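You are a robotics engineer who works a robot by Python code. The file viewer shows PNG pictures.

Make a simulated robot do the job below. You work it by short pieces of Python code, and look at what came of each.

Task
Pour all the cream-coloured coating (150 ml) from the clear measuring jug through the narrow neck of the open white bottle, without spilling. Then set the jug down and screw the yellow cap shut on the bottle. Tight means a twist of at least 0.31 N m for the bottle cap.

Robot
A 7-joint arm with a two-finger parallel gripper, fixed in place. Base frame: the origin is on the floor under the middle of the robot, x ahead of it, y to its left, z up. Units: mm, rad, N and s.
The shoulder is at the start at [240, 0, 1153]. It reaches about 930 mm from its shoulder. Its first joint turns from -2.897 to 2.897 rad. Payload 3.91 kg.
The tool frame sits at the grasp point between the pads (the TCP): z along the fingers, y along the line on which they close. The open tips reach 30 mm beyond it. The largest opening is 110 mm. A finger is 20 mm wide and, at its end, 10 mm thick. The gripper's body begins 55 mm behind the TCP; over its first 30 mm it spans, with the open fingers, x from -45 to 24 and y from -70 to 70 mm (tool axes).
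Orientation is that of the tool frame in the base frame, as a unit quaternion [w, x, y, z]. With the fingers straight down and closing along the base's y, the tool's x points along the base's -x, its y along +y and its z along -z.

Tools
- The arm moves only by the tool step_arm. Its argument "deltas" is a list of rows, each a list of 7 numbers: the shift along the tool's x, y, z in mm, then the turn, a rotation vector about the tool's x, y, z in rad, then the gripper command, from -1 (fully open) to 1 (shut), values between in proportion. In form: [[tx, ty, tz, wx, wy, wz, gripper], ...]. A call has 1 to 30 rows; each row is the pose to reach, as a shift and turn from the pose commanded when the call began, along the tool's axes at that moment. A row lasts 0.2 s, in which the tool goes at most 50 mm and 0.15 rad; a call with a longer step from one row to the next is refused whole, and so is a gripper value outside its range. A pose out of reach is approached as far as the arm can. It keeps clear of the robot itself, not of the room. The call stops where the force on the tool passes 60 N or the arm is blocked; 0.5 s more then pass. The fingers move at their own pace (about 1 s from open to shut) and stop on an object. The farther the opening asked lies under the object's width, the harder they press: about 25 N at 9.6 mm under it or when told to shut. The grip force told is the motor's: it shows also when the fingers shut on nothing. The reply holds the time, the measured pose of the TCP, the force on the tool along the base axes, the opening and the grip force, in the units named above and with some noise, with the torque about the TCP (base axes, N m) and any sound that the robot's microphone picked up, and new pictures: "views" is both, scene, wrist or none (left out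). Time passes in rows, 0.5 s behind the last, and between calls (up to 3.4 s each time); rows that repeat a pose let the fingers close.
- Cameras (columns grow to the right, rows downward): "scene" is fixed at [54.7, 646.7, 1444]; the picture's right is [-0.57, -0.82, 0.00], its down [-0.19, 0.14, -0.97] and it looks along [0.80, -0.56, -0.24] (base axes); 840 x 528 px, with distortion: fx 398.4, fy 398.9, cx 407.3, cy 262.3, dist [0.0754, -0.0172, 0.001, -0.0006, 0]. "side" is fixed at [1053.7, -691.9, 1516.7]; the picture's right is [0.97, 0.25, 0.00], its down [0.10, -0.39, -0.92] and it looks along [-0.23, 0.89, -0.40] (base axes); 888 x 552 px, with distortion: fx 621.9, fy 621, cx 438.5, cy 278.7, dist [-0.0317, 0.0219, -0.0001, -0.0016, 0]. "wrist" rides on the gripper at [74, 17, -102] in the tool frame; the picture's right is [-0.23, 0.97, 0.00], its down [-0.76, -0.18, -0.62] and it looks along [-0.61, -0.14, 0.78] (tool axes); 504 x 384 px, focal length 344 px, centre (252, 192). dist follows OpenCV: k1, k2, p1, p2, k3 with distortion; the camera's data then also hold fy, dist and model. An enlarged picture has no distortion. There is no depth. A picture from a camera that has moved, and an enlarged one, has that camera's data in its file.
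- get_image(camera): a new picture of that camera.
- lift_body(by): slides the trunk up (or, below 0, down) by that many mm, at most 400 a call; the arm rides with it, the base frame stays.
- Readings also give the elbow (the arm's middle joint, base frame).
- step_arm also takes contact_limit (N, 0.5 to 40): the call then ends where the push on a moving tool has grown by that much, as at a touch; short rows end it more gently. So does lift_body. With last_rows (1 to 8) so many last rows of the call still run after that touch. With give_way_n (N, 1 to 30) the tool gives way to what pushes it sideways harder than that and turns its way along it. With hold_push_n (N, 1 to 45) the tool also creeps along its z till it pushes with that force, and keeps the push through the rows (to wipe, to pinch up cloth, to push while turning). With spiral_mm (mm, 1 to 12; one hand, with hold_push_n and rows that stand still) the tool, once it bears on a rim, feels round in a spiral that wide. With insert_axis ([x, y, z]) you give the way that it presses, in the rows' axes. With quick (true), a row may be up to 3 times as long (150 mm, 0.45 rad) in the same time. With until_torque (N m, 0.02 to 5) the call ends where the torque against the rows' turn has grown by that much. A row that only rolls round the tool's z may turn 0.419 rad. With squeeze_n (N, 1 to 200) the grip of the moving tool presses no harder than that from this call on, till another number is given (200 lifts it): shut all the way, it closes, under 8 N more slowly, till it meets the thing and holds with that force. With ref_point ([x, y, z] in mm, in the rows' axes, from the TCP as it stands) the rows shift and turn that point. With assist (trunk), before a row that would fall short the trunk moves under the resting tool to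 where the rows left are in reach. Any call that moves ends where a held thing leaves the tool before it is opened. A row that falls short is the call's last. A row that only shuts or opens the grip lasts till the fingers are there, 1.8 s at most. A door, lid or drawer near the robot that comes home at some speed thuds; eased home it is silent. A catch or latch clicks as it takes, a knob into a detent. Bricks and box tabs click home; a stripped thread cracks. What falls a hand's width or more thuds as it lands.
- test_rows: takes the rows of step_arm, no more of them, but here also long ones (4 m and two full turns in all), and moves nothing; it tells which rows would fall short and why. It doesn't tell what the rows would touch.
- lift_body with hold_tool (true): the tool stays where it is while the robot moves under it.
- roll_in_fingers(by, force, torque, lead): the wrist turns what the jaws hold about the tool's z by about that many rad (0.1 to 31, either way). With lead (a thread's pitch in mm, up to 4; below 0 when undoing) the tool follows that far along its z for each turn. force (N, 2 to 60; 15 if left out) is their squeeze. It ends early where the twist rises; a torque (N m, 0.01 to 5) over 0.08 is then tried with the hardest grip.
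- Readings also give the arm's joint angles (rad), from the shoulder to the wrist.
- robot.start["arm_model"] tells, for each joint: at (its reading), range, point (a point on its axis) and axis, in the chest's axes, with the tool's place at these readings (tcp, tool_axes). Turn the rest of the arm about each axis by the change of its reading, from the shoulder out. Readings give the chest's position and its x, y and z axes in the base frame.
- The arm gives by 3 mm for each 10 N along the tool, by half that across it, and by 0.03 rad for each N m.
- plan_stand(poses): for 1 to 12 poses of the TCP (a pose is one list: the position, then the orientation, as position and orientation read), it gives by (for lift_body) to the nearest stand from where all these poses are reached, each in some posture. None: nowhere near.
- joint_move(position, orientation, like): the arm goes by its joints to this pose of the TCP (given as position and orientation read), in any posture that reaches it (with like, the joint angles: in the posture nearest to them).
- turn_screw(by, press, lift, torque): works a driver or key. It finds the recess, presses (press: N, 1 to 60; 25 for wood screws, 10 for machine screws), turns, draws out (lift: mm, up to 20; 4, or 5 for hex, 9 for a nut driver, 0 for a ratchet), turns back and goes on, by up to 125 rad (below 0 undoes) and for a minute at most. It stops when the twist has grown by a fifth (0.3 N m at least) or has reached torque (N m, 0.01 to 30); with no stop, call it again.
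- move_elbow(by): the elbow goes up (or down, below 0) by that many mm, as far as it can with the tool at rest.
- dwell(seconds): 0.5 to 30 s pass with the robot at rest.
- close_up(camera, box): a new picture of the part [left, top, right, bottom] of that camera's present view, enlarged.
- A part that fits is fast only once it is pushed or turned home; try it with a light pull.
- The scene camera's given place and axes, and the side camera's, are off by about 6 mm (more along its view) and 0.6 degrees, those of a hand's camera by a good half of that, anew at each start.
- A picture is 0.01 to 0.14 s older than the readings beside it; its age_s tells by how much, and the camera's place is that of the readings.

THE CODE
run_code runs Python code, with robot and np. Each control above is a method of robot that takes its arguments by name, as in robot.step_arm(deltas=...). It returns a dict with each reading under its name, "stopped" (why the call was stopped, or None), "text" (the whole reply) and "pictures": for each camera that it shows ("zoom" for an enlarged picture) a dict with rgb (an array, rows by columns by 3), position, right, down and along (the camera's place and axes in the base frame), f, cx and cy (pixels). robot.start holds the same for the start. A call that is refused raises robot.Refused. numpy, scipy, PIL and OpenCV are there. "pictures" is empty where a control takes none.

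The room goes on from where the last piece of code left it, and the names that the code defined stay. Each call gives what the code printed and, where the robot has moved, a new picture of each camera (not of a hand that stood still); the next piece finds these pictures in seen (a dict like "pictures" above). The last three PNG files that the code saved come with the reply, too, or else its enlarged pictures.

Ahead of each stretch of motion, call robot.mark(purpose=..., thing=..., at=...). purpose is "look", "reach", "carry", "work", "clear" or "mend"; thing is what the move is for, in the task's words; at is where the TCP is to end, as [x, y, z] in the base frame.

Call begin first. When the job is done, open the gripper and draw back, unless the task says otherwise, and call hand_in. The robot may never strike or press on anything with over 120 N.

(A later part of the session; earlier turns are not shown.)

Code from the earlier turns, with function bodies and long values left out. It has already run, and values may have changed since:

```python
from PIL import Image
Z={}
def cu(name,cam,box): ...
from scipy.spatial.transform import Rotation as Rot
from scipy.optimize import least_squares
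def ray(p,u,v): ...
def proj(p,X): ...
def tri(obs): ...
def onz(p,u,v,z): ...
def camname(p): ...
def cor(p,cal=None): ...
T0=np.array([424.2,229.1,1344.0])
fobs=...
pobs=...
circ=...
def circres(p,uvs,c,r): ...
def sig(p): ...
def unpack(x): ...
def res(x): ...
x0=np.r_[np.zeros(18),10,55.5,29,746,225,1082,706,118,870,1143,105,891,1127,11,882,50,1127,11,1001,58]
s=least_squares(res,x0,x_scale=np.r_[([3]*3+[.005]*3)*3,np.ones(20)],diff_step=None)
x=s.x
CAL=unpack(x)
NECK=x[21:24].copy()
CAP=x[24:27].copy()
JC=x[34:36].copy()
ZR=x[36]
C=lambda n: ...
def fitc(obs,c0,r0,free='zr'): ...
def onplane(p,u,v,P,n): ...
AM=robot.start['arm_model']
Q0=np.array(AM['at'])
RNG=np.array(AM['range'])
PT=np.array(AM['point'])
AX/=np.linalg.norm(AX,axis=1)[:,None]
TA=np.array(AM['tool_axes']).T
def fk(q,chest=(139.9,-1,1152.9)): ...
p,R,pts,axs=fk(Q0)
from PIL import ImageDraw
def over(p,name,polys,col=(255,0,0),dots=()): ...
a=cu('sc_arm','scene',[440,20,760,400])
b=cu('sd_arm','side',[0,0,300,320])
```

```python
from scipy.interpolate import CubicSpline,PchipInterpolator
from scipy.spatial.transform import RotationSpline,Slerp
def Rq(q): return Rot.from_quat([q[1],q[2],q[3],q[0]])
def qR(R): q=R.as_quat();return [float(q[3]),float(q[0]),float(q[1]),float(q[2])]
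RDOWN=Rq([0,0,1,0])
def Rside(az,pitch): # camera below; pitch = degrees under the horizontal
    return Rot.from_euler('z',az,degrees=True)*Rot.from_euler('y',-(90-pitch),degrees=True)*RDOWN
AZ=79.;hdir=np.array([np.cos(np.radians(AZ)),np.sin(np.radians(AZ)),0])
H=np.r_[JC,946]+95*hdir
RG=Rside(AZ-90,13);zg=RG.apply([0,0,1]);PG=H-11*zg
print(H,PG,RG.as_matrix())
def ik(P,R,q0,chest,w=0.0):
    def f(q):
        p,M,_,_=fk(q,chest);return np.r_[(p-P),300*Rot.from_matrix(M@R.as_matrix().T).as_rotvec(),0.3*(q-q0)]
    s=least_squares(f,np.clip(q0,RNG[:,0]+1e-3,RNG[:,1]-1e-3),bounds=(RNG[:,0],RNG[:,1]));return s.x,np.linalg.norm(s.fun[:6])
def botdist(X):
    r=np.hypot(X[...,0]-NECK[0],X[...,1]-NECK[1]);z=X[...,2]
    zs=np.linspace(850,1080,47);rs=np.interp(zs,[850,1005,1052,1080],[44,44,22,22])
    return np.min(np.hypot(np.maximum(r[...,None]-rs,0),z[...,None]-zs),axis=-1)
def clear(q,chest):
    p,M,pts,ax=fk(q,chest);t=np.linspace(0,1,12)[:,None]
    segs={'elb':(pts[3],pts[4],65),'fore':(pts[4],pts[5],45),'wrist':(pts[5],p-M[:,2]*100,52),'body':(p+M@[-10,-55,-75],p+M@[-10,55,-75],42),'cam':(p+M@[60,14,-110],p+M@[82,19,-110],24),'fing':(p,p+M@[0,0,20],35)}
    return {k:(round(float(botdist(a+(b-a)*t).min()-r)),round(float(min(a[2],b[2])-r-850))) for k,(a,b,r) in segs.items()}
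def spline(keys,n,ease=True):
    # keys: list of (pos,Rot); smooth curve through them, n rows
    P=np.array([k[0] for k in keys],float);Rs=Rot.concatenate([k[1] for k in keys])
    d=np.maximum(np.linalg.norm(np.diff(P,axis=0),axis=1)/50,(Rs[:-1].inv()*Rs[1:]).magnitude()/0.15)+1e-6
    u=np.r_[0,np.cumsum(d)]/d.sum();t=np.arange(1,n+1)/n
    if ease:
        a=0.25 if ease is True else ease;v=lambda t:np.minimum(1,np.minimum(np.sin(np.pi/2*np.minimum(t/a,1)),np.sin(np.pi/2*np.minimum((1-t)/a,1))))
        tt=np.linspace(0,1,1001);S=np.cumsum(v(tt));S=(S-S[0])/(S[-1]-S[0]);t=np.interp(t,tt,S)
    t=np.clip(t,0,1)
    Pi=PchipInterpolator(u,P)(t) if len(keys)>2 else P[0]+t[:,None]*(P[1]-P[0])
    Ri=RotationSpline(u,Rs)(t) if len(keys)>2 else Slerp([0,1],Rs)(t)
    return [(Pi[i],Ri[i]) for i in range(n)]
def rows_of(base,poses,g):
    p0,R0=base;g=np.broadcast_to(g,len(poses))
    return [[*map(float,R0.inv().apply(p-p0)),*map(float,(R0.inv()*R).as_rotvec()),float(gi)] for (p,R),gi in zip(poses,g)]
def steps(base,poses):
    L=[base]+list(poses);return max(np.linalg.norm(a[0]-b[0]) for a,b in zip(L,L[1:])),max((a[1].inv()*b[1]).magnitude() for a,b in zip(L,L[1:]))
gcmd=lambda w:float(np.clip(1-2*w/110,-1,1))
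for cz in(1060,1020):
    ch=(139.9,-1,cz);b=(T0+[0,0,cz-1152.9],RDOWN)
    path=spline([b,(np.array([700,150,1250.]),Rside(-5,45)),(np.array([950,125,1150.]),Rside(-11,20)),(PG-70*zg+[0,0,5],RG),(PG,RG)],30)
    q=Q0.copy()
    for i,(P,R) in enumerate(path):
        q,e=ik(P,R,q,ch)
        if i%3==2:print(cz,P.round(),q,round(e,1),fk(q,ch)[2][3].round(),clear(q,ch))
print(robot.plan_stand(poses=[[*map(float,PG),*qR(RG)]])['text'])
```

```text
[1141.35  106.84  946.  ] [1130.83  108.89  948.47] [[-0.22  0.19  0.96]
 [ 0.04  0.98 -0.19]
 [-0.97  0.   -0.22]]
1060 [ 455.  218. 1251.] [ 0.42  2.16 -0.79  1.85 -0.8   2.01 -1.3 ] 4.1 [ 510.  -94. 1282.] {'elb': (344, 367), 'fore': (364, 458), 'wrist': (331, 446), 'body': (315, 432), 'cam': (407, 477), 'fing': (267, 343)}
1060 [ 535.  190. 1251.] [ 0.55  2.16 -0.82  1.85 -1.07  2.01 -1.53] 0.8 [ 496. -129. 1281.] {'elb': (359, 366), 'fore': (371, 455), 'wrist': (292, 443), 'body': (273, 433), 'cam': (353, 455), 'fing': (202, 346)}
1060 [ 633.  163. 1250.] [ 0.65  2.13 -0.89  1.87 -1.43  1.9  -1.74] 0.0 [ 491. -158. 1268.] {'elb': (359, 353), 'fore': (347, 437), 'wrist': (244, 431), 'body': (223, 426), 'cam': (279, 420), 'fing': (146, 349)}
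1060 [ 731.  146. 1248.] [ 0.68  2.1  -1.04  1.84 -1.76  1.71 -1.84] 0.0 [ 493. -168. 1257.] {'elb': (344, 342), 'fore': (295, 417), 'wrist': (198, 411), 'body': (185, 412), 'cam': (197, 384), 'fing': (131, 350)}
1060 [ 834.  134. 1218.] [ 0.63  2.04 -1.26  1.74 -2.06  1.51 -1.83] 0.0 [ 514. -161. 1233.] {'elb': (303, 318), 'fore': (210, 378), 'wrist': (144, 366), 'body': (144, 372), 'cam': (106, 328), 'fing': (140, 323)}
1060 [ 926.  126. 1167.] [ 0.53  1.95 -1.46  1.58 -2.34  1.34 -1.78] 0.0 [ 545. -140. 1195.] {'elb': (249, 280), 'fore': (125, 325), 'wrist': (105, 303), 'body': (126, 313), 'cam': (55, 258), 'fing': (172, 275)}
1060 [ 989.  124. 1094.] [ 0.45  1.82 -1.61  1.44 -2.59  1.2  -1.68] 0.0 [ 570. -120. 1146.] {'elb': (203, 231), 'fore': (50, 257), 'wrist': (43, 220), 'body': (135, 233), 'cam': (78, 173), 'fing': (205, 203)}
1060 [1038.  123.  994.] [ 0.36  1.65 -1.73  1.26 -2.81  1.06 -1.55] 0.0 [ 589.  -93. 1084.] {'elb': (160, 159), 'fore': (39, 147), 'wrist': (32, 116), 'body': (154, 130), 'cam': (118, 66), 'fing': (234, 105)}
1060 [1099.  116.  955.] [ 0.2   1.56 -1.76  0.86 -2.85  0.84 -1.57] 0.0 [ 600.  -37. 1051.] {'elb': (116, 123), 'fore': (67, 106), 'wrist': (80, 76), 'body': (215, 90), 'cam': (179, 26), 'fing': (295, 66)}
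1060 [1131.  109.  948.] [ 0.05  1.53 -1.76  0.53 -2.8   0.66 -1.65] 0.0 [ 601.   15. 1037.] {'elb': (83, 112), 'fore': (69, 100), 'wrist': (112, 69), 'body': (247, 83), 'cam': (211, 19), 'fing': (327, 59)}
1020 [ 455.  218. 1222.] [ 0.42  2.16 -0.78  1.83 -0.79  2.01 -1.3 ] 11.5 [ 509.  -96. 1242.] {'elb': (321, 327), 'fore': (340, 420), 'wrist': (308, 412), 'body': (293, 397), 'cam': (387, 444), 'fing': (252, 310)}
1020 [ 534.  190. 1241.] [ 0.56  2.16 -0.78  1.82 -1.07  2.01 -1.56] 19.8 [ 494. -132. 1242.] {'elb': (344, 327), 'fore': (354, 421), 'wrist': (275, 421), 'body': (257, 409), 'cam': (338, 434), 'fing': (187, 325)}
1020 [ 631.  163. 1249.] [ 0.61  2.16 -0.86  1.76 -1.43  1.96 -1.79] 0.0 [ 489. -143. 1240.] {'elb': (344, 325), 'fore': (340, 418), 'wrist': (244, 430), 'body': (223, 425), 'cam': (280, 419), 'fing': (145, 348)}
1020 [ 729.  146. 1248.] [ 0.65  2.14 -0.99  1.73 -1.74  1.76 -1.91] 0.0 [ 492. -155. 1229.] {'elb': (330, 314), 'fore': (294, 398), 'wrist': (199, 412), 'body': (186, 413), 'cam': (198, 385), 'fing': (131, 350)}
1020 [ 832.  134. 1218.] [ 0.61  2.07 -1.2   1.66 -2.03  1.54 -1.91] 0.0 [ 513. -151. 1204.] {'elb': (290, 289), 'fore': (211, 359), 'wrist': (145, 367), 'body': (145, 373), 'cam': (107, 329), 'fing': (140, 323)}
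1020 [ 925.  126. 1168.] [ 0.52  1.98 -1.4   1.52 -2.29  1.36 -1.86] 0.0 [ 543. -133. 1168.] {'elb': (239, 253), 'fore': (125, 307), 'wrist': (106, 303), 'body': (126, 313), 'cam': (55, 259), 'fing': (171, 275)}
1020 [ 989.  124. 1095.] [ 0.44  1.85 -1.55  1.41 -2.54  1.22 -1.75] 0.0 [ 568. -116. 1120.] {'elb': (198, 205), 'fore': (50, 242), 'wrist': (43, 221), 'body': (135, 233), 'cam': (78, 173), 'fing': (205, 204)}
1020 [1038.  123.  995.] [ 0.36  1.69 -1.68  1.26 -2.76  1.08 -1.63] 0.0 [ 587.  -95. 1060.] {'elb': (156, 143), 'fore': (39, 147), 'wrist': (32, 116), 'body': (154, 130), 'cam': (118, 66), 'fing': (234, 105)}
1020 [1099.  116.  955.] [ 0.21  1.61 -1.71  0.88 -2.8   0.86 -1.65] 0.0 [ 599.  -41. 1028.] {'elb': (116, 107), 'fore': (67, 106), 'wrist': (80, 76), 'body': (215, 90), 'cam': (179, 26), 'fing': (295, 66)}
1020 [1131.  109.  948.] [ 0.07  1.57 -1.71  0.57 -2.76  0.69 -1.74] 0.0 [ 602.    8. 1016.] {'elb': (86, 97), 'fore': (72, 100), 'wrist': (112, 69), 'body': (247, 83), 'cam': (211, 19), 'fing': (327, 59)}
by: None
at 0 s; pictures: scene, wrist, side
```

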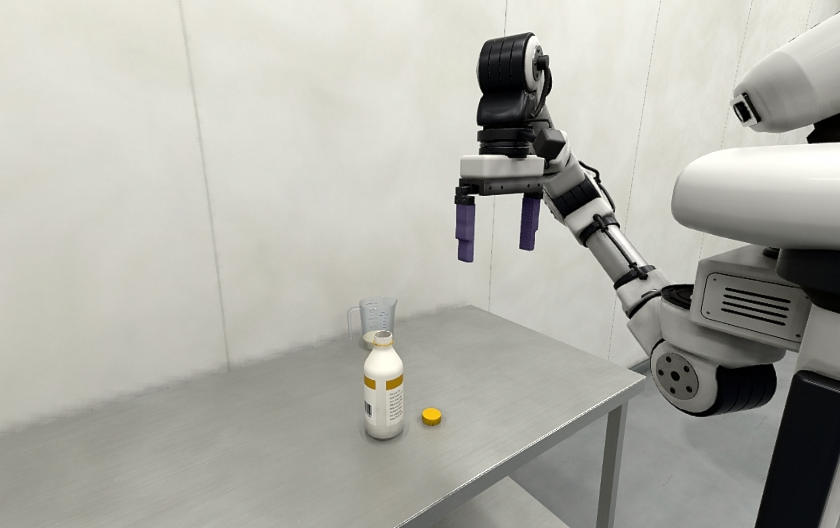

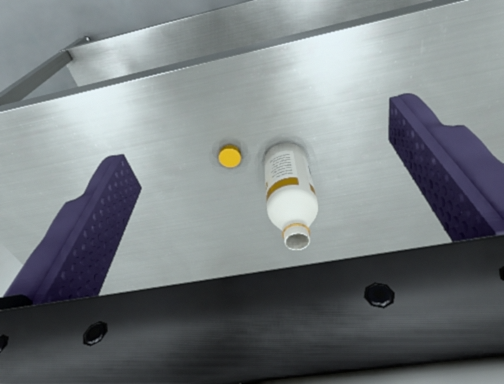

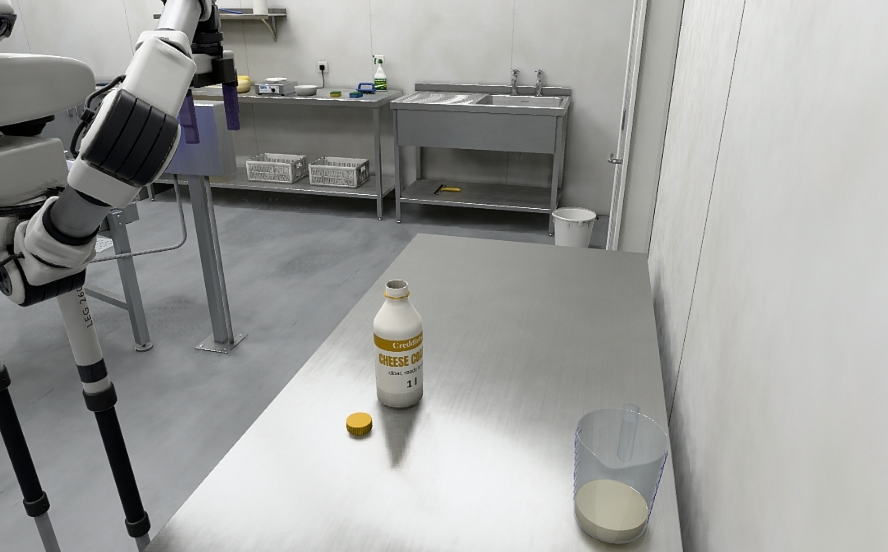

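```python
for az,pi,back in[(-11,13,11),(-11,13,16),(-11,13,25),(-11,13,40),(-11,13,70),(-11,5,11),(-11,0,11),(-5,13,11),(0,13,11),(7,13,11),(7,5,11),(7,0,11)]:
    R=Rside(az,pi);P=H-back*R.apply([0,0,1]);R2=R*Rot.from_rotvec([0,0,np.pi])
    print(az,pi,back,robot.plan_stand(poses=[[*map(float,P),*qR(R)]])['text'],robot.plan_stand(poses=[[*map(float,P),*qR(R2)]])['text'])
b=(T0,RDOWN)
path=spline([b,(np.array([700,150,1280.]),Rside(-5,45)),(np.array([950,115,1150.]),Rside(-11,20)),(PG-70*zg+[0,0,5],RG),(PG,RG)],30)
r=robot.test_rows(deltas=rows_of(b,path,0));print(r['text'])
```

```text
-11 13 11 by: None by: None
-11 13 16 by: None by: None
-11 13 25 by: None by: None
-11 13 40 by: -100.0 by: -100.0
-11 13 70 by: -100.0 by: -100.0
-11 5 11 by: None by: None
-11 0 11 by: None by: None
-5 13 11 by: None by: None
0 13 11 by: None by: None
7 13 11 by: None by: None
7 5 11 by: None by: None
7 0 11 by: None by: None
would fall short: row 30 (row 30: the arm is stretched; short by 4.0 mm and 0.0 rad; the last pose is in reach with the trunk moved by -50.0 mm; with assist the robot looks for a place from which the rows are in reach)
at 0 s; pictures: scene, wrist, side
```

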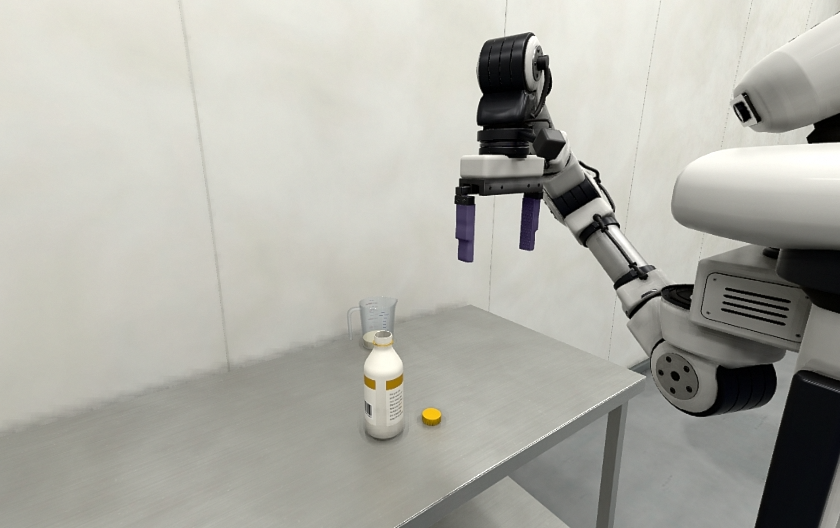

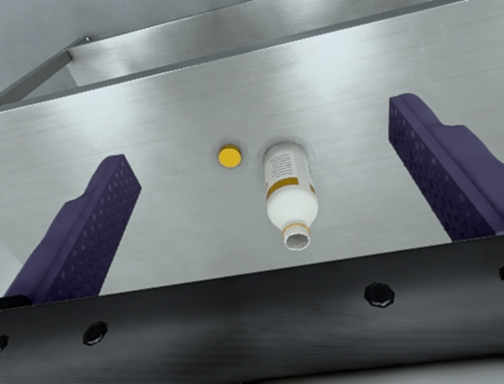

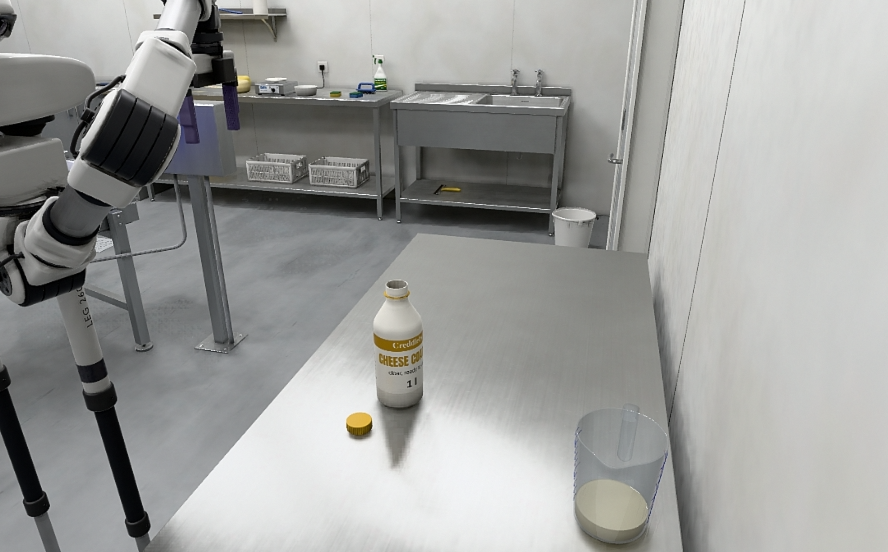

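```python
def pose(r): return (np.array(r['position'],float),Rq(r['orientation']))
def brief(r): print(r['text'])
robot.mark(purpose='reach',thing='measuring jug',at=[float(a) for a in PG])
r=robot.lift_body(by=-100);brief(r)
b=pose(r)
path=spline([b,(np.array([720,125,1205.]),Rside(0,46)),(np.array([1025,112,1055.]),Rside(-7,16))],20)
print(steps(b,path));rows=rows_of(b,path,np.linspace(-1,gcmd(34),20))
ch=r['chest position'];q=np.array(r['joint angles'])
for i,(P,R) in enumerate(path):
    q,e=ik(P,R,q,ch)
    if i%2:print(P.round(),q,round(e,1),min(v[0] for v in clear(q,ch).values()))
t=robot.test_rows(deltas=rows);print(t['text'])
if 'short' not in t['text'] or 'no row' in t['text'] or 'none' in t['text']:
    r=robot.step_arm(deltas=rows);brief(r);CMD=path[-1]
```

```text
time_s: 1.7
position: [422.3, 228.5, 1245.3]
orientation: [0.0, 0.0, 1.0, 0.0]
force: [0.1, -0.3, 0.0]
wrist_torque: [-0.02, 0.0, 0.01]
opening: 109.7
grasp_force: 0.1
joint angles: [0.342, 2.154, -0.784, 1.841, -0.709, 2.007, -1.194]
elbow: [518.3, -72.0, 1271.4]
trunk travel left (down, up): [-568.0, 114.0]
chest position: [140.9, 0.4, 1052.9]
chest axes: [[1.0, 0.0, 0.0004], [0.0, 1.0, 0.0], [-0.0004, 0.0, 1.0]]
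(np.float64(40.95919630188249), 0.10187897806453859)
[ 446.  217. 1245.] [ 0.42  2.16 -0.78  1.85 -0.76  2.01 -1.28] 2.5 273
[ 507.  189. 1241.] [ 0.56  2.16 -0.79  1.87 -0.94  2.01 -1.49] 0.0 220
[ 582.  158. 1232.] [ 0.66  2.08 -0.81  1.91 -1.23  1.97 -1.69] 0.0 161
[ 657.  135. 1218.] [ 0.73  2.02 -0.89  1.94 -1.5   1.85 -1.85] 0.0 119
[ 731.  124. 1203.] [ 0.75  1.97 -1.01  1.93 -1.75  1.69 -1.93] 0.0 100
[ 804.  119. 1179.] [ 0.72  1.92 -1.15  1.87 -1.98  1.53 -1.95] 0.0 106
[ 876.  115. 1146.] [ 0.66  1.86 -1.3   1.76 -2.21  1.38 -1.93] 0.0 55
[ 947.  113. 1106.] [ 0.58  1.78 -1.43  1.6  -2.44  1.24 -1.88] 0.0 65
[1004.  112. 1069.] [ 0.49  1.71 -1.52  1.43 -2.62  1.11 -1.82] 0.0 54
[1025.  112. 1055.] [ 0.45  1.67 -1.55  1.35 -2.7   1.06 -1.79] 0.0 56
every row is in reach
time_s: 6.1
position: [1026.4, 111.4, 1052.8]
orientation: [0.601, 0.047, 0.797, -0.036]
force: [-0.9, 0.0, -0.5]
wrist_torque: [-0.01, -0.03, -0.02]
opening: 34.2
grasp_force: 0.0
joint angles: [0.447, 1.658, -1.538, 1.339, -2.71, 1.058, -1.798]
elbow: [573.8, -124.4, 1087.7]
joints allow a turn about the tool's z of: [4.887, -1.745]
trunk travel left (down, up): [-568.0, 114.0]
chest position: [140.7, -0.3, 1056.2]
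chest axes: [[1.0, 0.0, 0.0], [0.0, 1.0, 0.0], [0.0, 0.0, 1.0]]
at 6 s; pictures: scene, wrist, side
```

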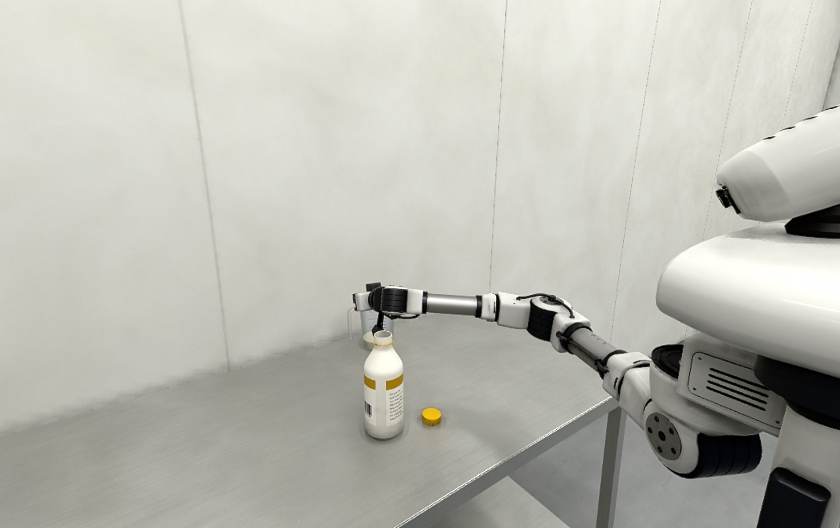

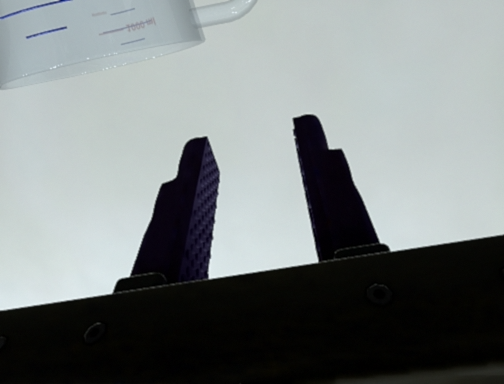

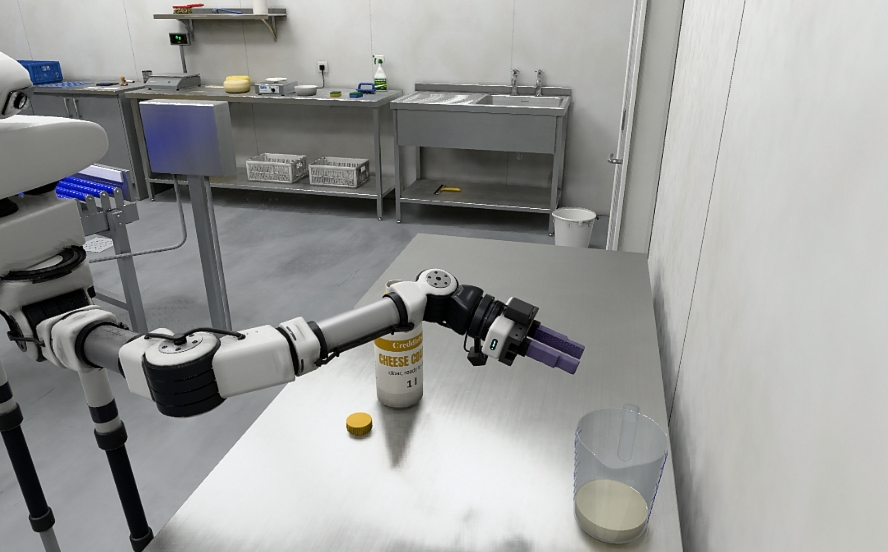

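```python
def circle(c,r,n=73):
    th=np.linspace(0,2*np.pi,n);return np.array(c)+r*np.c_[np.cos(th),np.sin(th),0*th]
ndir=np.array([hdir[1],-hdir[0],0])
def jugpolys():
    J=np.r_[JC,0];hp=[(58,986.3),(74.7,987.6),(89.2,984),(95.8,970.4),(94.6,927.8),(94,884)]
    L=[circle([*JC,ZR],59.3),circle([*JC,853],52.3)]
    for s in(-11,0,11):L.append(np.array([J+a*hdir+s*ndir+[0,0,z] for a,z in hp]))
    L.append(np.array([J-58*hdir+[0,0,965],J-72.5*hdir+[0,0,ZR]]))
    return L
def fingpolys(r):
    P,R=pose(r);w=r['opening']/2+1.6
    return [P+R.apply([[-10,s*w,-45],[-10,s*w,27.7],[10,s*w,27.7],[10,s*w,-45]]) for s in(-1,1)]
a=cu('w2','wrist',[0,0,290,220]);over(a,'w2',jugpolys()+fingpolys(r))
a=cu('sd2','side',[500,305,680,470]);over(a,'sd2',jugpolys()+fingpolys(r))
a=cu('sd3','side',[490,300,610,390])
```

```text
w2 (384, 504, 3) {'position': array([ 910.7,  143.7, 1009.2]), 'right': array([0.18, 0.96, 0.22]), 'down': array([-0.41, -0.13,  0.9 ]), 'along': array([ 0.9 , -0.25,  0.37]), 'f': 598.4, 'cx': 438.0, 'cy': 333.7, 'age_s': 0.021}
sd2 (549, 888, 3) {'position': array([1053.7, -691.9, 1516.7]), 'right': array([0.97, 0.25, 0.  ]), 'down': array([ 0.1 , -0.39, -0.92]), 'along': array([-0.23,  0.89, -0.4 ]), 'f': 2049.7, 'cx': -59.0, 'cy': -87.0, 'age_s': 0.05}
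sd3 (549, 888, 3) {'position': array([1053.7, -691.9, 1516.7]), 'right': array([0.97, 0.25, 0.  ]), 'down': array([ 0.1 , -0.39, -0.92]), 'along': array([-0.23,  0.89, -0.4 ]), 'f': 3773.0, 'cx': -235.0, 'cy': -129.5, 'age_s': 0.05}
at 6 s; pictures: w2.png, sd2.png, sd3.png
```

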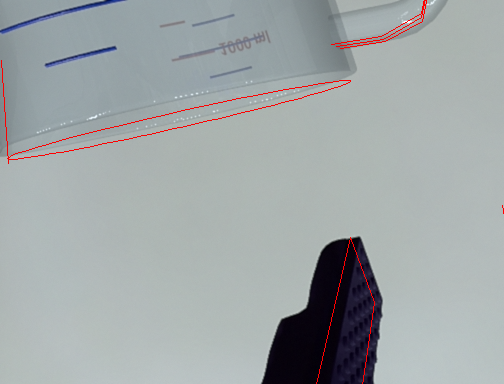

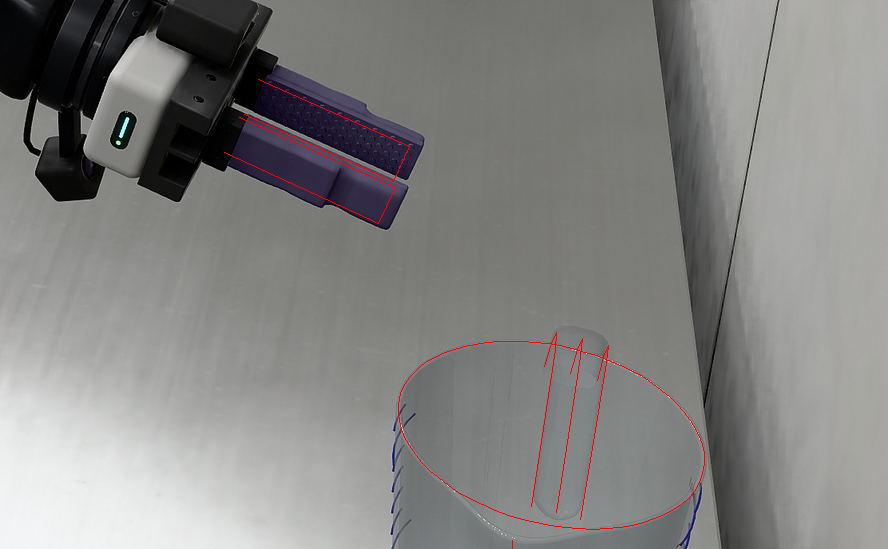

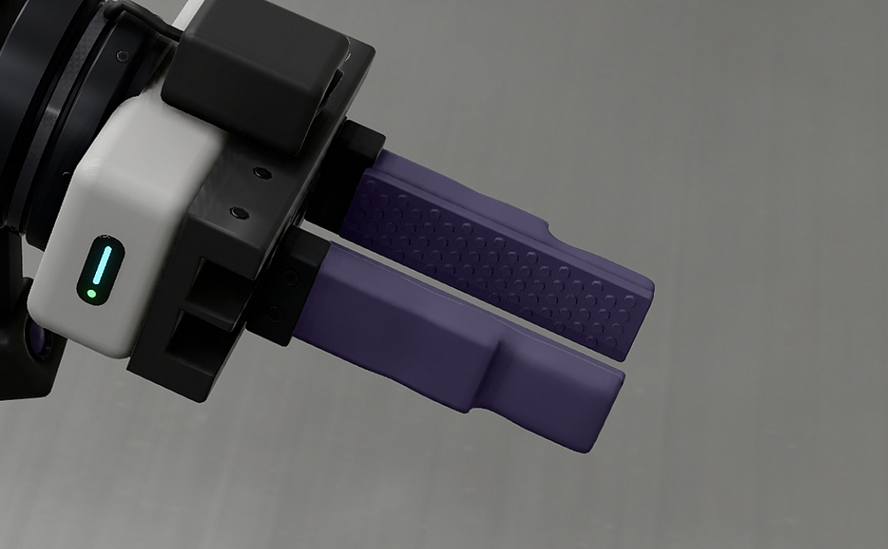

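```python
R1=r
cu('w3','wrist',[180,100,320,206]);cu('w4','wrist',[0,0,140,106]);cu('w5','wrist',[130,0,270,106])
```

```text
w3 (384, 504, 3) {'position': array([ 910.7,  143.7, 1009.2]), 'right': array([0.18, 0.96, 0.22]), 'down': array([-0.41, -0.13,  0.9 ]), 'along': array([ 0.9 , -0.25,  0.37]), 'f': 1239.5, 'cx': 259.2, 'cy': 332.4, 'age_s': 0.021}
w4 (384, 504, 3) {'position': array([ 910.7,  143.7, 1009.2]), 'right': array([0.18, 0.96, 0.22]), 'down': array([-0.41, -0.13,  0.9 ]), 'along': array([ 0.9 , -0.25,  0.37]), 'f': 1239.5, 'cx': 907.2, 'cy': 691.2, 'age_s': 0.021}
w5 (384, 504, 3) {'position': array([ 910.7,  143.7, 1009.2]), 'right': array([0.18, 0.96, 0.22]), 'down': array([-0.41, -0.13,  0.9 ]), 'along': array([ 0.9 , -0.25,  0.37]), 'f': 1239.5, 'cx': 439.2, 'cy': 691.2, 'age_s': 0.021}
at 6 s; pictures: w3.png, w4.png, w5.png
```

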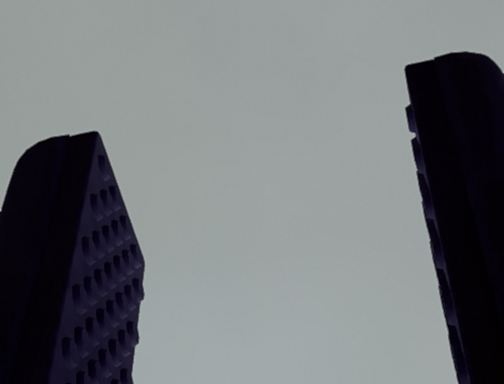

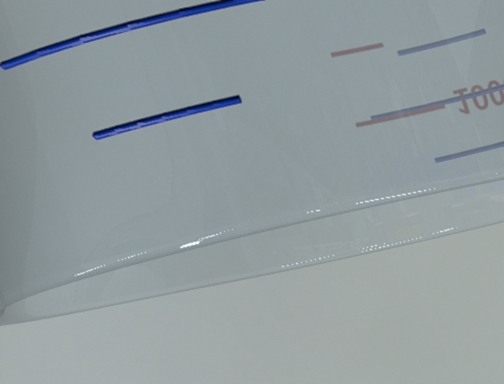

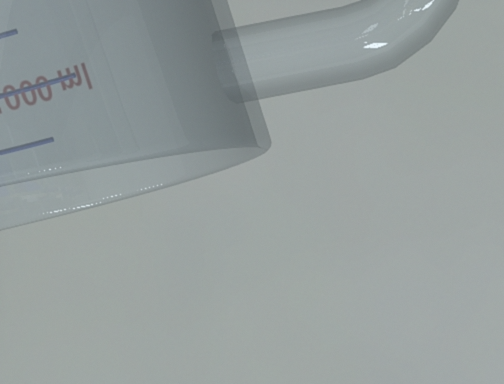

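```python
for rr,n in((robot.start,'w_f1'),(R1,'w3')):
    P,R=pose(rr);print(R.inv().apply(Z[n]['position']-P),R.inv().apply(Z[n]['along']),R.inv().apply(Z[n]['right']))
POSES={0:(*pose(robot.start),109.7),1:(*pose(R1),34.2)}
# (picture, uv, pose id, tool-x sign, tool-y sign)
FO=[(n,uv,0,-sx,sy) for n,uv,sx,sy in fobs]+[('sd3',(656,290),1,-1,1),('sd3',(625,363),1,1,1),('sd3',(627,373),1,-1,-1),('w3',(98,130),1,1,-1),('w3',(146,263),1,-1,-1),('w3',(404,65),1,1,1)]
circ['rim']=circ['rim'][:2]+[('w4',[(100,271),(200,243),(400,201),(300,262),(400,242)]),('w5',[(270,143),(100,207),(150,157)])]
pobs['m1']=[('w4',(94,135)),('sc_hand',(554,178))]
pobs['m2']=[('w4',(240,99)),('sc_hand',(510,184))]
def bundle(verbose=True):
    global CAL,FG,PTS,CIR
    pk=list(pobs);ck=list(circ);ik_=list(POSES)
    def un(x):
        i=22;pe={k:x[i+6*j:i+6*j+6] for j,k in enumerate(ik_)};i+=6*len(ik_)
        pt={k:x[i+3*j:i+3*j+3] for j,k in enumerate(pk)};i+=3*len(pk)
        ci={k:x[i+4*j:i+4*j+4] for j,k in enumerate(ck)};return unpack(x),x[18:22],pe,pt,ci
    def res(x):
        cal,fg,pe,pt,ci=un(x);r=[]
        for k,s in(('scene',1),('side',1),('wrist',.55)): r+=list(cal[k][:3]/(s*np.array([3.5,3.5,6])))+list(cal[k][3:]/(s*.007))
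        r+=[(fg[0]-10)/1,(fg[1]-.5)/1,(fg[2]-29)/2,fg[3]/2]
        for k in pe:r+=list(pe[k][:3]/.7)+list(pe[k][3:]/.002)
        for n,uv,k,sx,sy in FO:
            P,R,w=POSES[k];X=np.array([sx*fg[0],sy*(w/2+fg[1]+(fg[3] if k==0 else 0)),fg[2]])
            if camname(Z[n])!='wrist':X=pe[k][:3]+Rot.from_rotvec(pe[k][3:]).apply(X)
            r+=list((proj(cor(Z[n],cal),P+R.apply(X))[0]-uv)/(1.5*sig(Z[n])))
        for k,o in pobs.items():
            for n,uv in o: r+=list((proj(cor(Z[n],cal),pt[k])[0]-uv)/sig(Z[n])/(3 if k in('hend','m1','m2') else 1))
        for k,o in circ.items():
            for n,uvs in o: r+=list(circres(cor(Z[n],cal),np.array(uvs,float),ci[k][:3],ci[k][3])/sig(Z[n])/1.5)
        r+=list((ci['liq'][:2]-ci['rim'][:2])/.3)
        return np.array(r)
    x0=np.r_[CAL['scene'],CAL['side'],CAL['wrist'],10,.5,28,0,np.zeros(6*len(ik_)),np.concatenate([tri([(C(n),*uv) for n,uv in pobs[k]])[0] for k in pk]),1123,13,878,50,1123,13,998,59.5]
    s=least_squares(res,x0,x_scale='jac');CAL,FG,pe,PTS,CIR=un(s.x)
    print(s.cost,len(s.fun))
    for k in CAL:print(k,CAL[k][:3],np.degrees(CAL[k][3:]))
    print(FG,pe,PTS,CIR);print(s.fun)
bundle()
```

```text
[  75.    16.5 -102.1] [-0.61 -0.14  0.78] [-0.23  0.97  0.  ]
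[  74.54   18.44 -102.15] [-0.6  -0.14  0.78] [-0.23  0.97  0.  ]
85.90056459659094 141
scene [ 2.01  3.89 -3.88] [-0.46  0.03  0.32]
side [-2.25  1.13  1.68] [-0.06 -0.12 -0.21]
wrist [-2.71 -2.17  0.02] [0.35 0.77 0.03]
[10.15  1.17 31.4   1.61] {0: array([-0.37,  0.24, -0.2 , -0.  , -0.  , -0.  ]), 1: array([-0.9 ,  0.49,  0.16, -0.  , -0.  ,  0.  ])} {'neck': array([ 740.21,  229.09, 1076.11]), 'cap': array([700.89, 123.77, 861.83]), 'hend': array([1139.71,  110.24,  879.15]), 'm1': array([1056.57,   20.13,  979.25]), 'm2': array([1064.31,   35.59,  978.5 ])} {'liq': array([1121.27,   18.14,  872.87,   49.58]), 'rim': array([1121.19,   18.12,  993.14,   59.55])}
[ 0.57  1.11 -0.65 -1.15  0.08  0.79 -0.64  0.32  0.28 -0.16 -0.29 -0.52
 -1.41 -1.13  0.01  1.6   3.47  0.12  0.15  0.67  1.2   0.81 -0.52  0.34
 -0.29 -0.13 -0.04 -0.35 -1.29  0.7   0.23 -0.03 -0.16  0.14  0.18 -0.49
  0.56  0.08 -0.34  0.59  0.19 -0.49  0.61  0.24 -0.93  0.38  3.42 -1.25
  3.48 -0.61  3.11  0.5   2.32 -0.44 -0.68  2.4  -0.68 -0.35  0.59 -0.84
 -3.4  -0.11 -3.86  1.16 -5.99  1.1   0.06 -0.1  -0.43 -0.67  0.49 -0.42
 -0.23 -0.11 -0.1  -0.12 -0.1   0.06 -0.09 -0.09 -0.04  0.04  0.09  0.01
  0.62  0.36  0.08 -0.01  0.58  0.14  0.06  0.01  0.4   0.14 -0.02 -0.38
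 -0.01 -0.45  0.08 -1.22 -0.96  0.1   0.54  0.8   0.79  0.15 -1.23 -1.29
 -0.1   0.49  1.28  1.7   0.41 -0.17 -0.59 -0.18  0.06  0.13  0.15 -0.12
  0.03 -0.62 -0.07 -0.09  0.72  0.27  0.64  0.28 -0.63  0.27 -0.04  0.21
 -0.49  1.65  1.62  1.03 -0.83 -1.43  0.2   0.29  0.07]
at 6 s; pictures: none, as the robot has not moved
```

```python
for i in range(6):
    g=robot.get_image(camera='wrist');p=g['pictures']['wrist']
    print({k:v for k,v in g.items() if k in('position','orientation','time_s','force')},p['position'],np.round(p['along'],4).tolist())
print(g['text']);print(seen['wrist']['position'])
```

```text
{} [ 910.7  143.7 1009.2] [0.896, -0.2507, 0.3664]
{} [ 910.7  143.7 1009.2] [0.896, -0.2507, 0.3664]
{} [ 910.7  143.7 1009.2] [0.896, -0.2507, 0.3664]
{} [ 910.7  143.7 1009.2] [0.896, -0.2507, 0.3664]
{} [ 910.7  143.7 1009.2] [0.896, -0.2507, 0.3664]
{} [ 910.7  143.7 1009.2] [0.896, -0.2507, 0.3664]
taken
[ 910.7  143.7 1009.2]
at 6 s; pictures: none, as the robot has not moved
```

```python
MNT=np.array([[-0.2285,0.9735,0],[-0.7615,-0.1787,-0.6231],[-0.6066,-0.1424,0.7821]]).T;MP=np.array([74,17.4,-102])
def tool_from(p):
    M=np.c_[p['right'],p['down'],p['along']];R=Rot.from_matrix(M@MNT.T);return np.array(p['position'])-R.apply(MP),R
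POSES={0:(*tool_from(Z['w_f1']),109.7),1:(*tool_from(Z['w3']),34.2)}
print(POSES[0][0],POSES[1][0],(POSES[1][1].inv()*CMD[1]).as_rotvec()*1000)
CAL={k:np.zeros(6) for k in CAL};bundle()
```

```text
[ 423.2   228.17 1344.1 ] [1026.29  112.33 1052.07] [ 1.7  -1.49  2.43]
28.59660453998873 141
scene [6.22 3.22 0.17] [-0.49 -0.14  0.09]
side [-1.57  0.3   0.46] [-0.12 -0.23 -0.17]
wrist [-1.99 -2.97  1.23] [ 0.2   0.37 -0.03]
[ 9.99  1.14 30.48  0.81] {0: array([-0.33,  0.07, -0.08, -0.  , -0.  , -0.  ]), 1: array([-0.7 ,  0.36,  0.29, -0.  , -0.  ,  0.  ])} {'neck': array([ 739.35,  226.43, 1076.84]), 'cap': array([700.3 , 120.44, 863.41]), 'hend': array([1138.51,  108.84,  879.39]), 'm1': array([1059.33,   17.87,  978.74]), 'm2': array([1066.11,   34.31,  978.24])} {'liq': array([1120.32,   17.1 ,  873.  ,   49.55]), 'rim': array([1120.28,   17.15,  993.2 ,   59.59])}
[ 1.78  0.92  0.03 -1.22 -0.34  0.21 -0.45  0.09  0.08 -0.29 -0.58 -0.42
 -1.04 -1.55  0.37  0.91  1.69 -0.13 -0.01  0.64  0.74  0.4  -0.47  0.1
 -0.11 -0.02 -0.03 -0.2  -1.    0.52  0.41 -0.02 -0.12  0.12  0.29 -0.22
  0.46  0.4  -0.26  0.39  0.15 -0.53  0.17  0.16 -0.27 -0.07 -0.26 -0.66
  0.35 -0.3   0.13  0.65 -0.09 -0.07 -0.7   2.47 -0.53 -0.73  0.44 -0.89
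  0.04 -0.36 -0.3   0.73  0.13  0.04  0.29 -0.49  0.16 -0.55  0.29  0.02
  0.25 -0.48  0.61 -0.29 -0.06  0.3  -0.14 -0.14 -0.06  0.07  0.04  0.01
  0.29  0.18  0.02 -0.    0.12  0.04  0.29  0.08  0.35  0.01 -0.2  -0.12
  0.24 -0.54 -0.04 -1.32 -0.99  0.14  0.64  0.91  0.88  0.18 -1.27 -1.34
 -0.14  0.45  1.24  1.62  0.53 -0.05 -0.51 -0.16  0.1   0.2   0.27  0.06
  0.15 -0.64 -0.13 -0.13  0.7   0.26  0.62  0.23 -0.61  0.37  0.17  0.16
 -0.59  1.63  1.78  1.03 -1.08 -1.67  0.32  0.13 -0.18]
at 6 s; pictures: none, as the robot has not moved
```

```python
NECK=PTS['neck'].copy();CAP=PTS['cap'].copy();JC=CIR['rim'][:2].copy();ZR=CIR['rim'][2];ZT=846.5
H=np.r_[JC,941.5]+95*hdir;PG=H-11*zg
b=tool_from(Z['w3'])
path=spline([b,(PG-72*zg+[0,-2,22],Rside(-10,14)),(PG-42*zg+[0,0,2],RG),(PG,RG)],12,ease=0.35)
rows=rows_of(b,path,gcmd(34));print(steps(b,path))
ch=r['chest position'];q=np.array(r['joint angles'])
for i,(P,R) in enumerate(path):
    q,e=ik(P,R,q,ch);print(P.round(),q,round(e,1),min(v[0] for v in clear(q,ch).values()))
t=robot.test_rows(deltas=rows);print(t['text'])
if 'every row' in t['text']:
    robot.mark(purpose='reach',thing='measuring jug',at=[float(a) for a in PG])
    r=robot.step_arm(deltas=rows);brief(r)
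```

```text
(np.float64(18.34408265189597), 0.01500729894657319)
[1027.  113. 1049.] [ 0.44  1.65 -1.54  1.34 -2.72  1.06 -1.79] 0.0 57
[1030.  116. 1039.] [ 0.43  1.64 -1.55  1.32 -2.75  1.06 -1.77] 0.0 54
[1035.  119. 1025.] [ 0.41  1.62 -1.57  1.3  -2.78  1.06 -1.75] 0.0 53
[1042.  122. 1010.] [ 0.38  1.59 -1.58  1.26 -2.82  1.04 -1.72] 0.0 50
[1051.  123.  995.] [ 0.35  1.57 -1.6   1.2  -2.85  1.03 -1.7 ] 0.0 48
[1060.  124.  981.] [ 0.32  1.57 -1.65  1.14 -2.86  1.   -1.64] 0.0 49
[1072.  123.  967.] [ 0.28  1.58 -1.71  1.06 -2.86  0.95 -1.59] 0.0 56
[1086.  120.  956.] [ 0.23  1.57 -1.75  0.96 -2.86  0.9  -1.57] 0.0 62
[1101.  118.  950.] [ 0.19  1.55 -1.75  0.85 -2.86  0.84 -1.58] 0.0 68
[1115.  115.  946.] [ 0.13  1.54 -1.75  0.72 -2.85  0.77 -1.6 ] 0.0 71
[1124.  113.  944.] [ 0.09  1.53 -1.75  0.62 -2.83  0.71 -1.63] 0.0 71
[1128.  112.  944.] [ 0.07  1.52 -1.74  0.58 -2.82  0.69 -1.64] 0.0 70
every row is in reach
time_s: 8.9
position: [1127.9, 111.7, 946.1]
orientation: [0.62, 0.075, 0.779, -0.06]
force: [-0.6, 0.9, -0.9]
wrist_torque: [-0.01, 0.01, 0.01]
opening: 34.2
grasp_force: 0.0
joint angles: [0.047, 1.613, -2.023, 0.576, -2.628, 0.653, -1.527]
elbow: [600.8, 15.3, 1052.4]
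joints allow a turn about the tool's z of: [4.712, -1.571]
trunk travel left (down, up): [-568.0, 114.0]
chest position: [140.9, 0.8, 1050.8]
chest axes: [[1.0, 0.0, -0.0001], [0.0, 1.0, 0.0], [0.0001, 0.0, 1.0]]
at 9 s; pictures: scene, wrist, side
```

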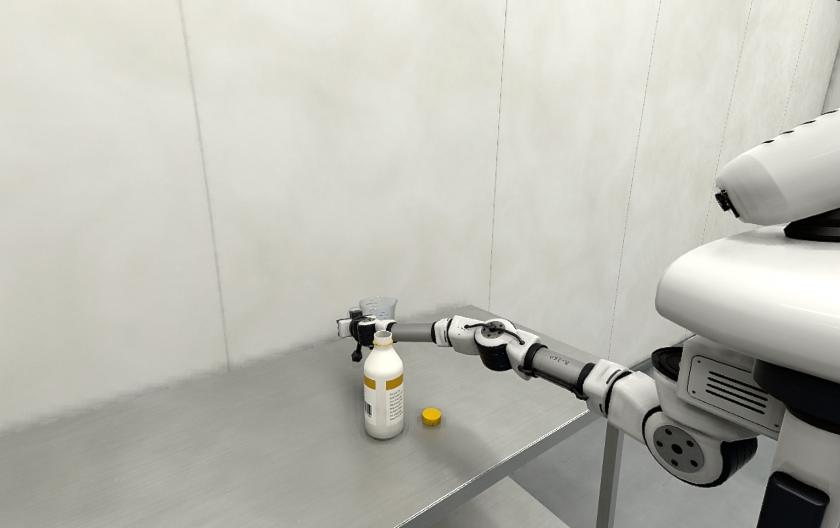

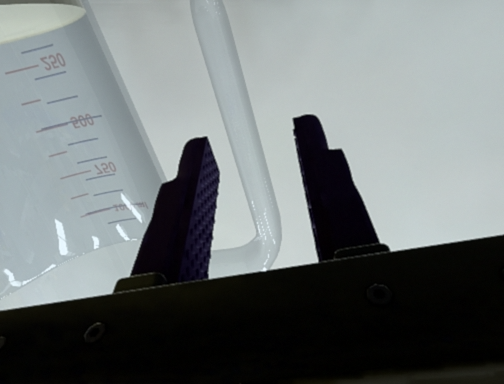

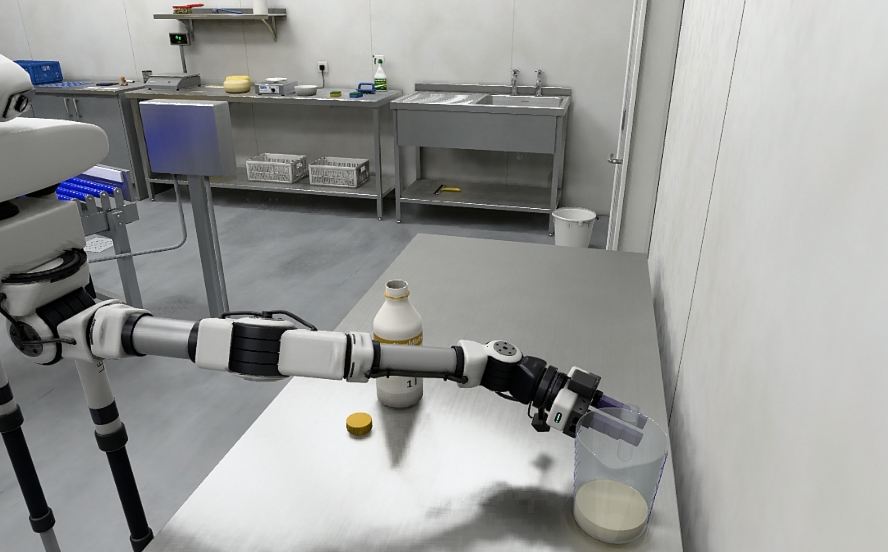

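```python
R2=r;W2=seen['wrist'];TP=tool_from(W2);print(TP[0],PG,(TP[1].inv()*RG).as_rotvec())
def jugpolys():
    J=np.r_[JC,0];hp=[(58,981.6),(74.7,982.9),(89.2,979.3),(95.8,965.7),(94.6,923),(94,879.3)]
    L=[circle([*JC,ZR],59.3),circle([*JC,ZT+2.5],52.3),circle(CIR['liq'][:3],49.5)]
    for s in(-11,0,11):L.append(np.array([J+a*hdir+s*ndir+[0,0,z] for a,z in hp]))
    L.append(np.array([J-58*hdir+[0,0,961],J-72.5*hdir+[0,0,ZR]]))
    return L
def fingpolys(TP,w):
    P,R=TP;w=w/2+1.1
    return [P+R.apply([[-10,s*w,-45],[-10,s*w,30.4],[10,s*w,30.4],[10,s*w,-45]]) for s in(-1,1)]
over(W2,'w6',jugpolys()+fingpolys(TP,34.2))
a=cu('sd4','side',[560,380,680,470]);over(a,'sd4',jugpolys()+fingpolys(TP,34.2))
a=cu('w7','wrist',[130,100,370,283])
```

```text
[1129.1   111.68  945.48] [1127.89  112.45  943.97] [0. 0. 0.]
sd4 (549, 888, 3) {'position': array([1053.7, -691.9, 1516.7]), 'right': array([0.97, 0.25, 0.  ]), 'down': array([ 0.1 , -0.39, -0.92]), 'along': array([-0.23,  0.89, -0.4 ]), 'f': 3738.9, 'cx': -654.9, 'cy': -611.4, 'age_s': 0.049}
w7 (384, 504, 3) {'position': array([1018.5,  150.7,  896.2]), 'right': array([0.24, 0.95, 0.22]), 'down': array([-0.46, -0.09,  0.88]), 'along': array([ 0.85, -0.31,  0.42]), 'f': 722.5, 'cx': 256.2, 'cy': 193.0, 'age_s': 0.053}
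at 9 s; pictures: w6.png, sd4.png, w7.png
```

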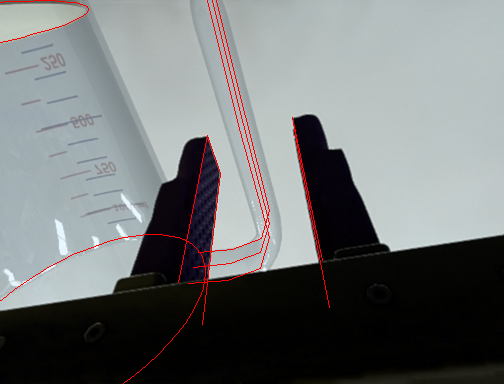

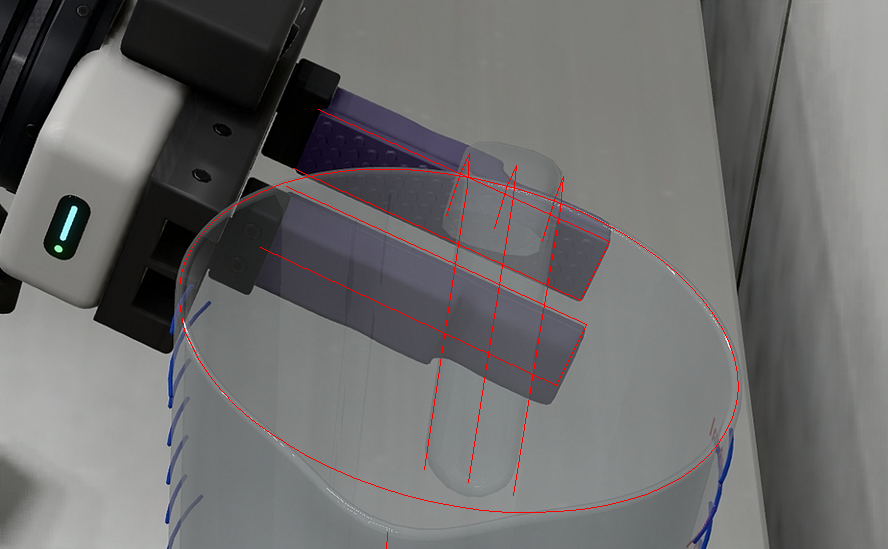

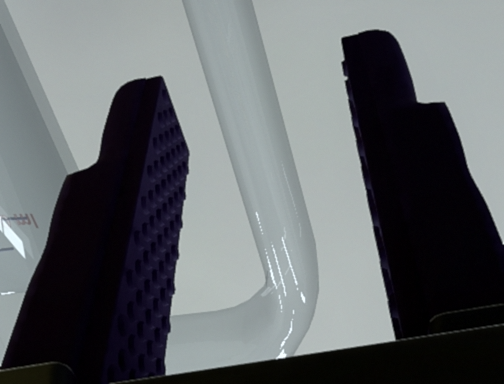

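```python
robot.mark(purpose='reach',thing='measuring jug',at=[float(a) for a in TP[0]])
r=robot.step_arm(deltas=[[0,0,0,0,0,0,1]]);brief(r)
if 4<r['opening']<16:
    TG=TP
    path=spline([TP,(TP[0]+[-6,0,35],TP[1])],5,ease=0.45)
    robot.mark(purpose='carry',thing='measuring jug',at=[float(a) for a in path[-1][0]])
    r=robot.step_arm(deltas=rows_of(TP,path,1));brief(r)
```

```text
time_s: 9.9
position: [1126.7, 109.6, 946.2]
orientation: [0.62, 0.071, 0.779, -0.063]
force: [0.7, 0.0, 1.9]
mean force: [-0.12, -0.05, 0.43]
wrist_torque: [-0.33, 0.03, 0.0]
opening: 9.6
grasp_force: 25.4
joint angles: [0.047, 1.614, -2.026, 0.578, -2.628, 0.656, -1.536]
elbow: [600.8, 15.3, 1052.4]
joints allow a turn about the tool's z of: [4.712, -1.571]
trunk travel left (down, up): [-568.0, 114.0]
chest position: [140.8, 0.8, 1050.9]
chest axes: [[1.0, 0.0, 0.0001], [0.0, 1.0, 0.0], [-0.0001, 0.0, 1.0]]
time_s: 11.4
position: [1122.8, 111.3, 980.4]
orientation: [0.621, 0.076, 0.778, -0.058]
force: [0.1, 0.9, -2.9]
wrist_torque: [0.28, -0.02, 0.02]
opening: 9.7
grasp_force: 24.9
joint angles: [0.089, 1.681, -2.007, 0.675, -2.59, 0.702, -1.555]
elbow: [601.2, -0.6, 1079.0]
joints allow a turn about the tool's z of: [4.712, -1.571]
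trunk travel left (down, up): [-568.0, 114.0]
chest position: [141.1, 0.8, 1050.8]
chest axes: [[1.0, 0.0, -0.0003], [0.0, 1.0, 0.0], [0.0003, 0.0, 1.0]]
at 11 s; pictures: scene, wrist, side
```

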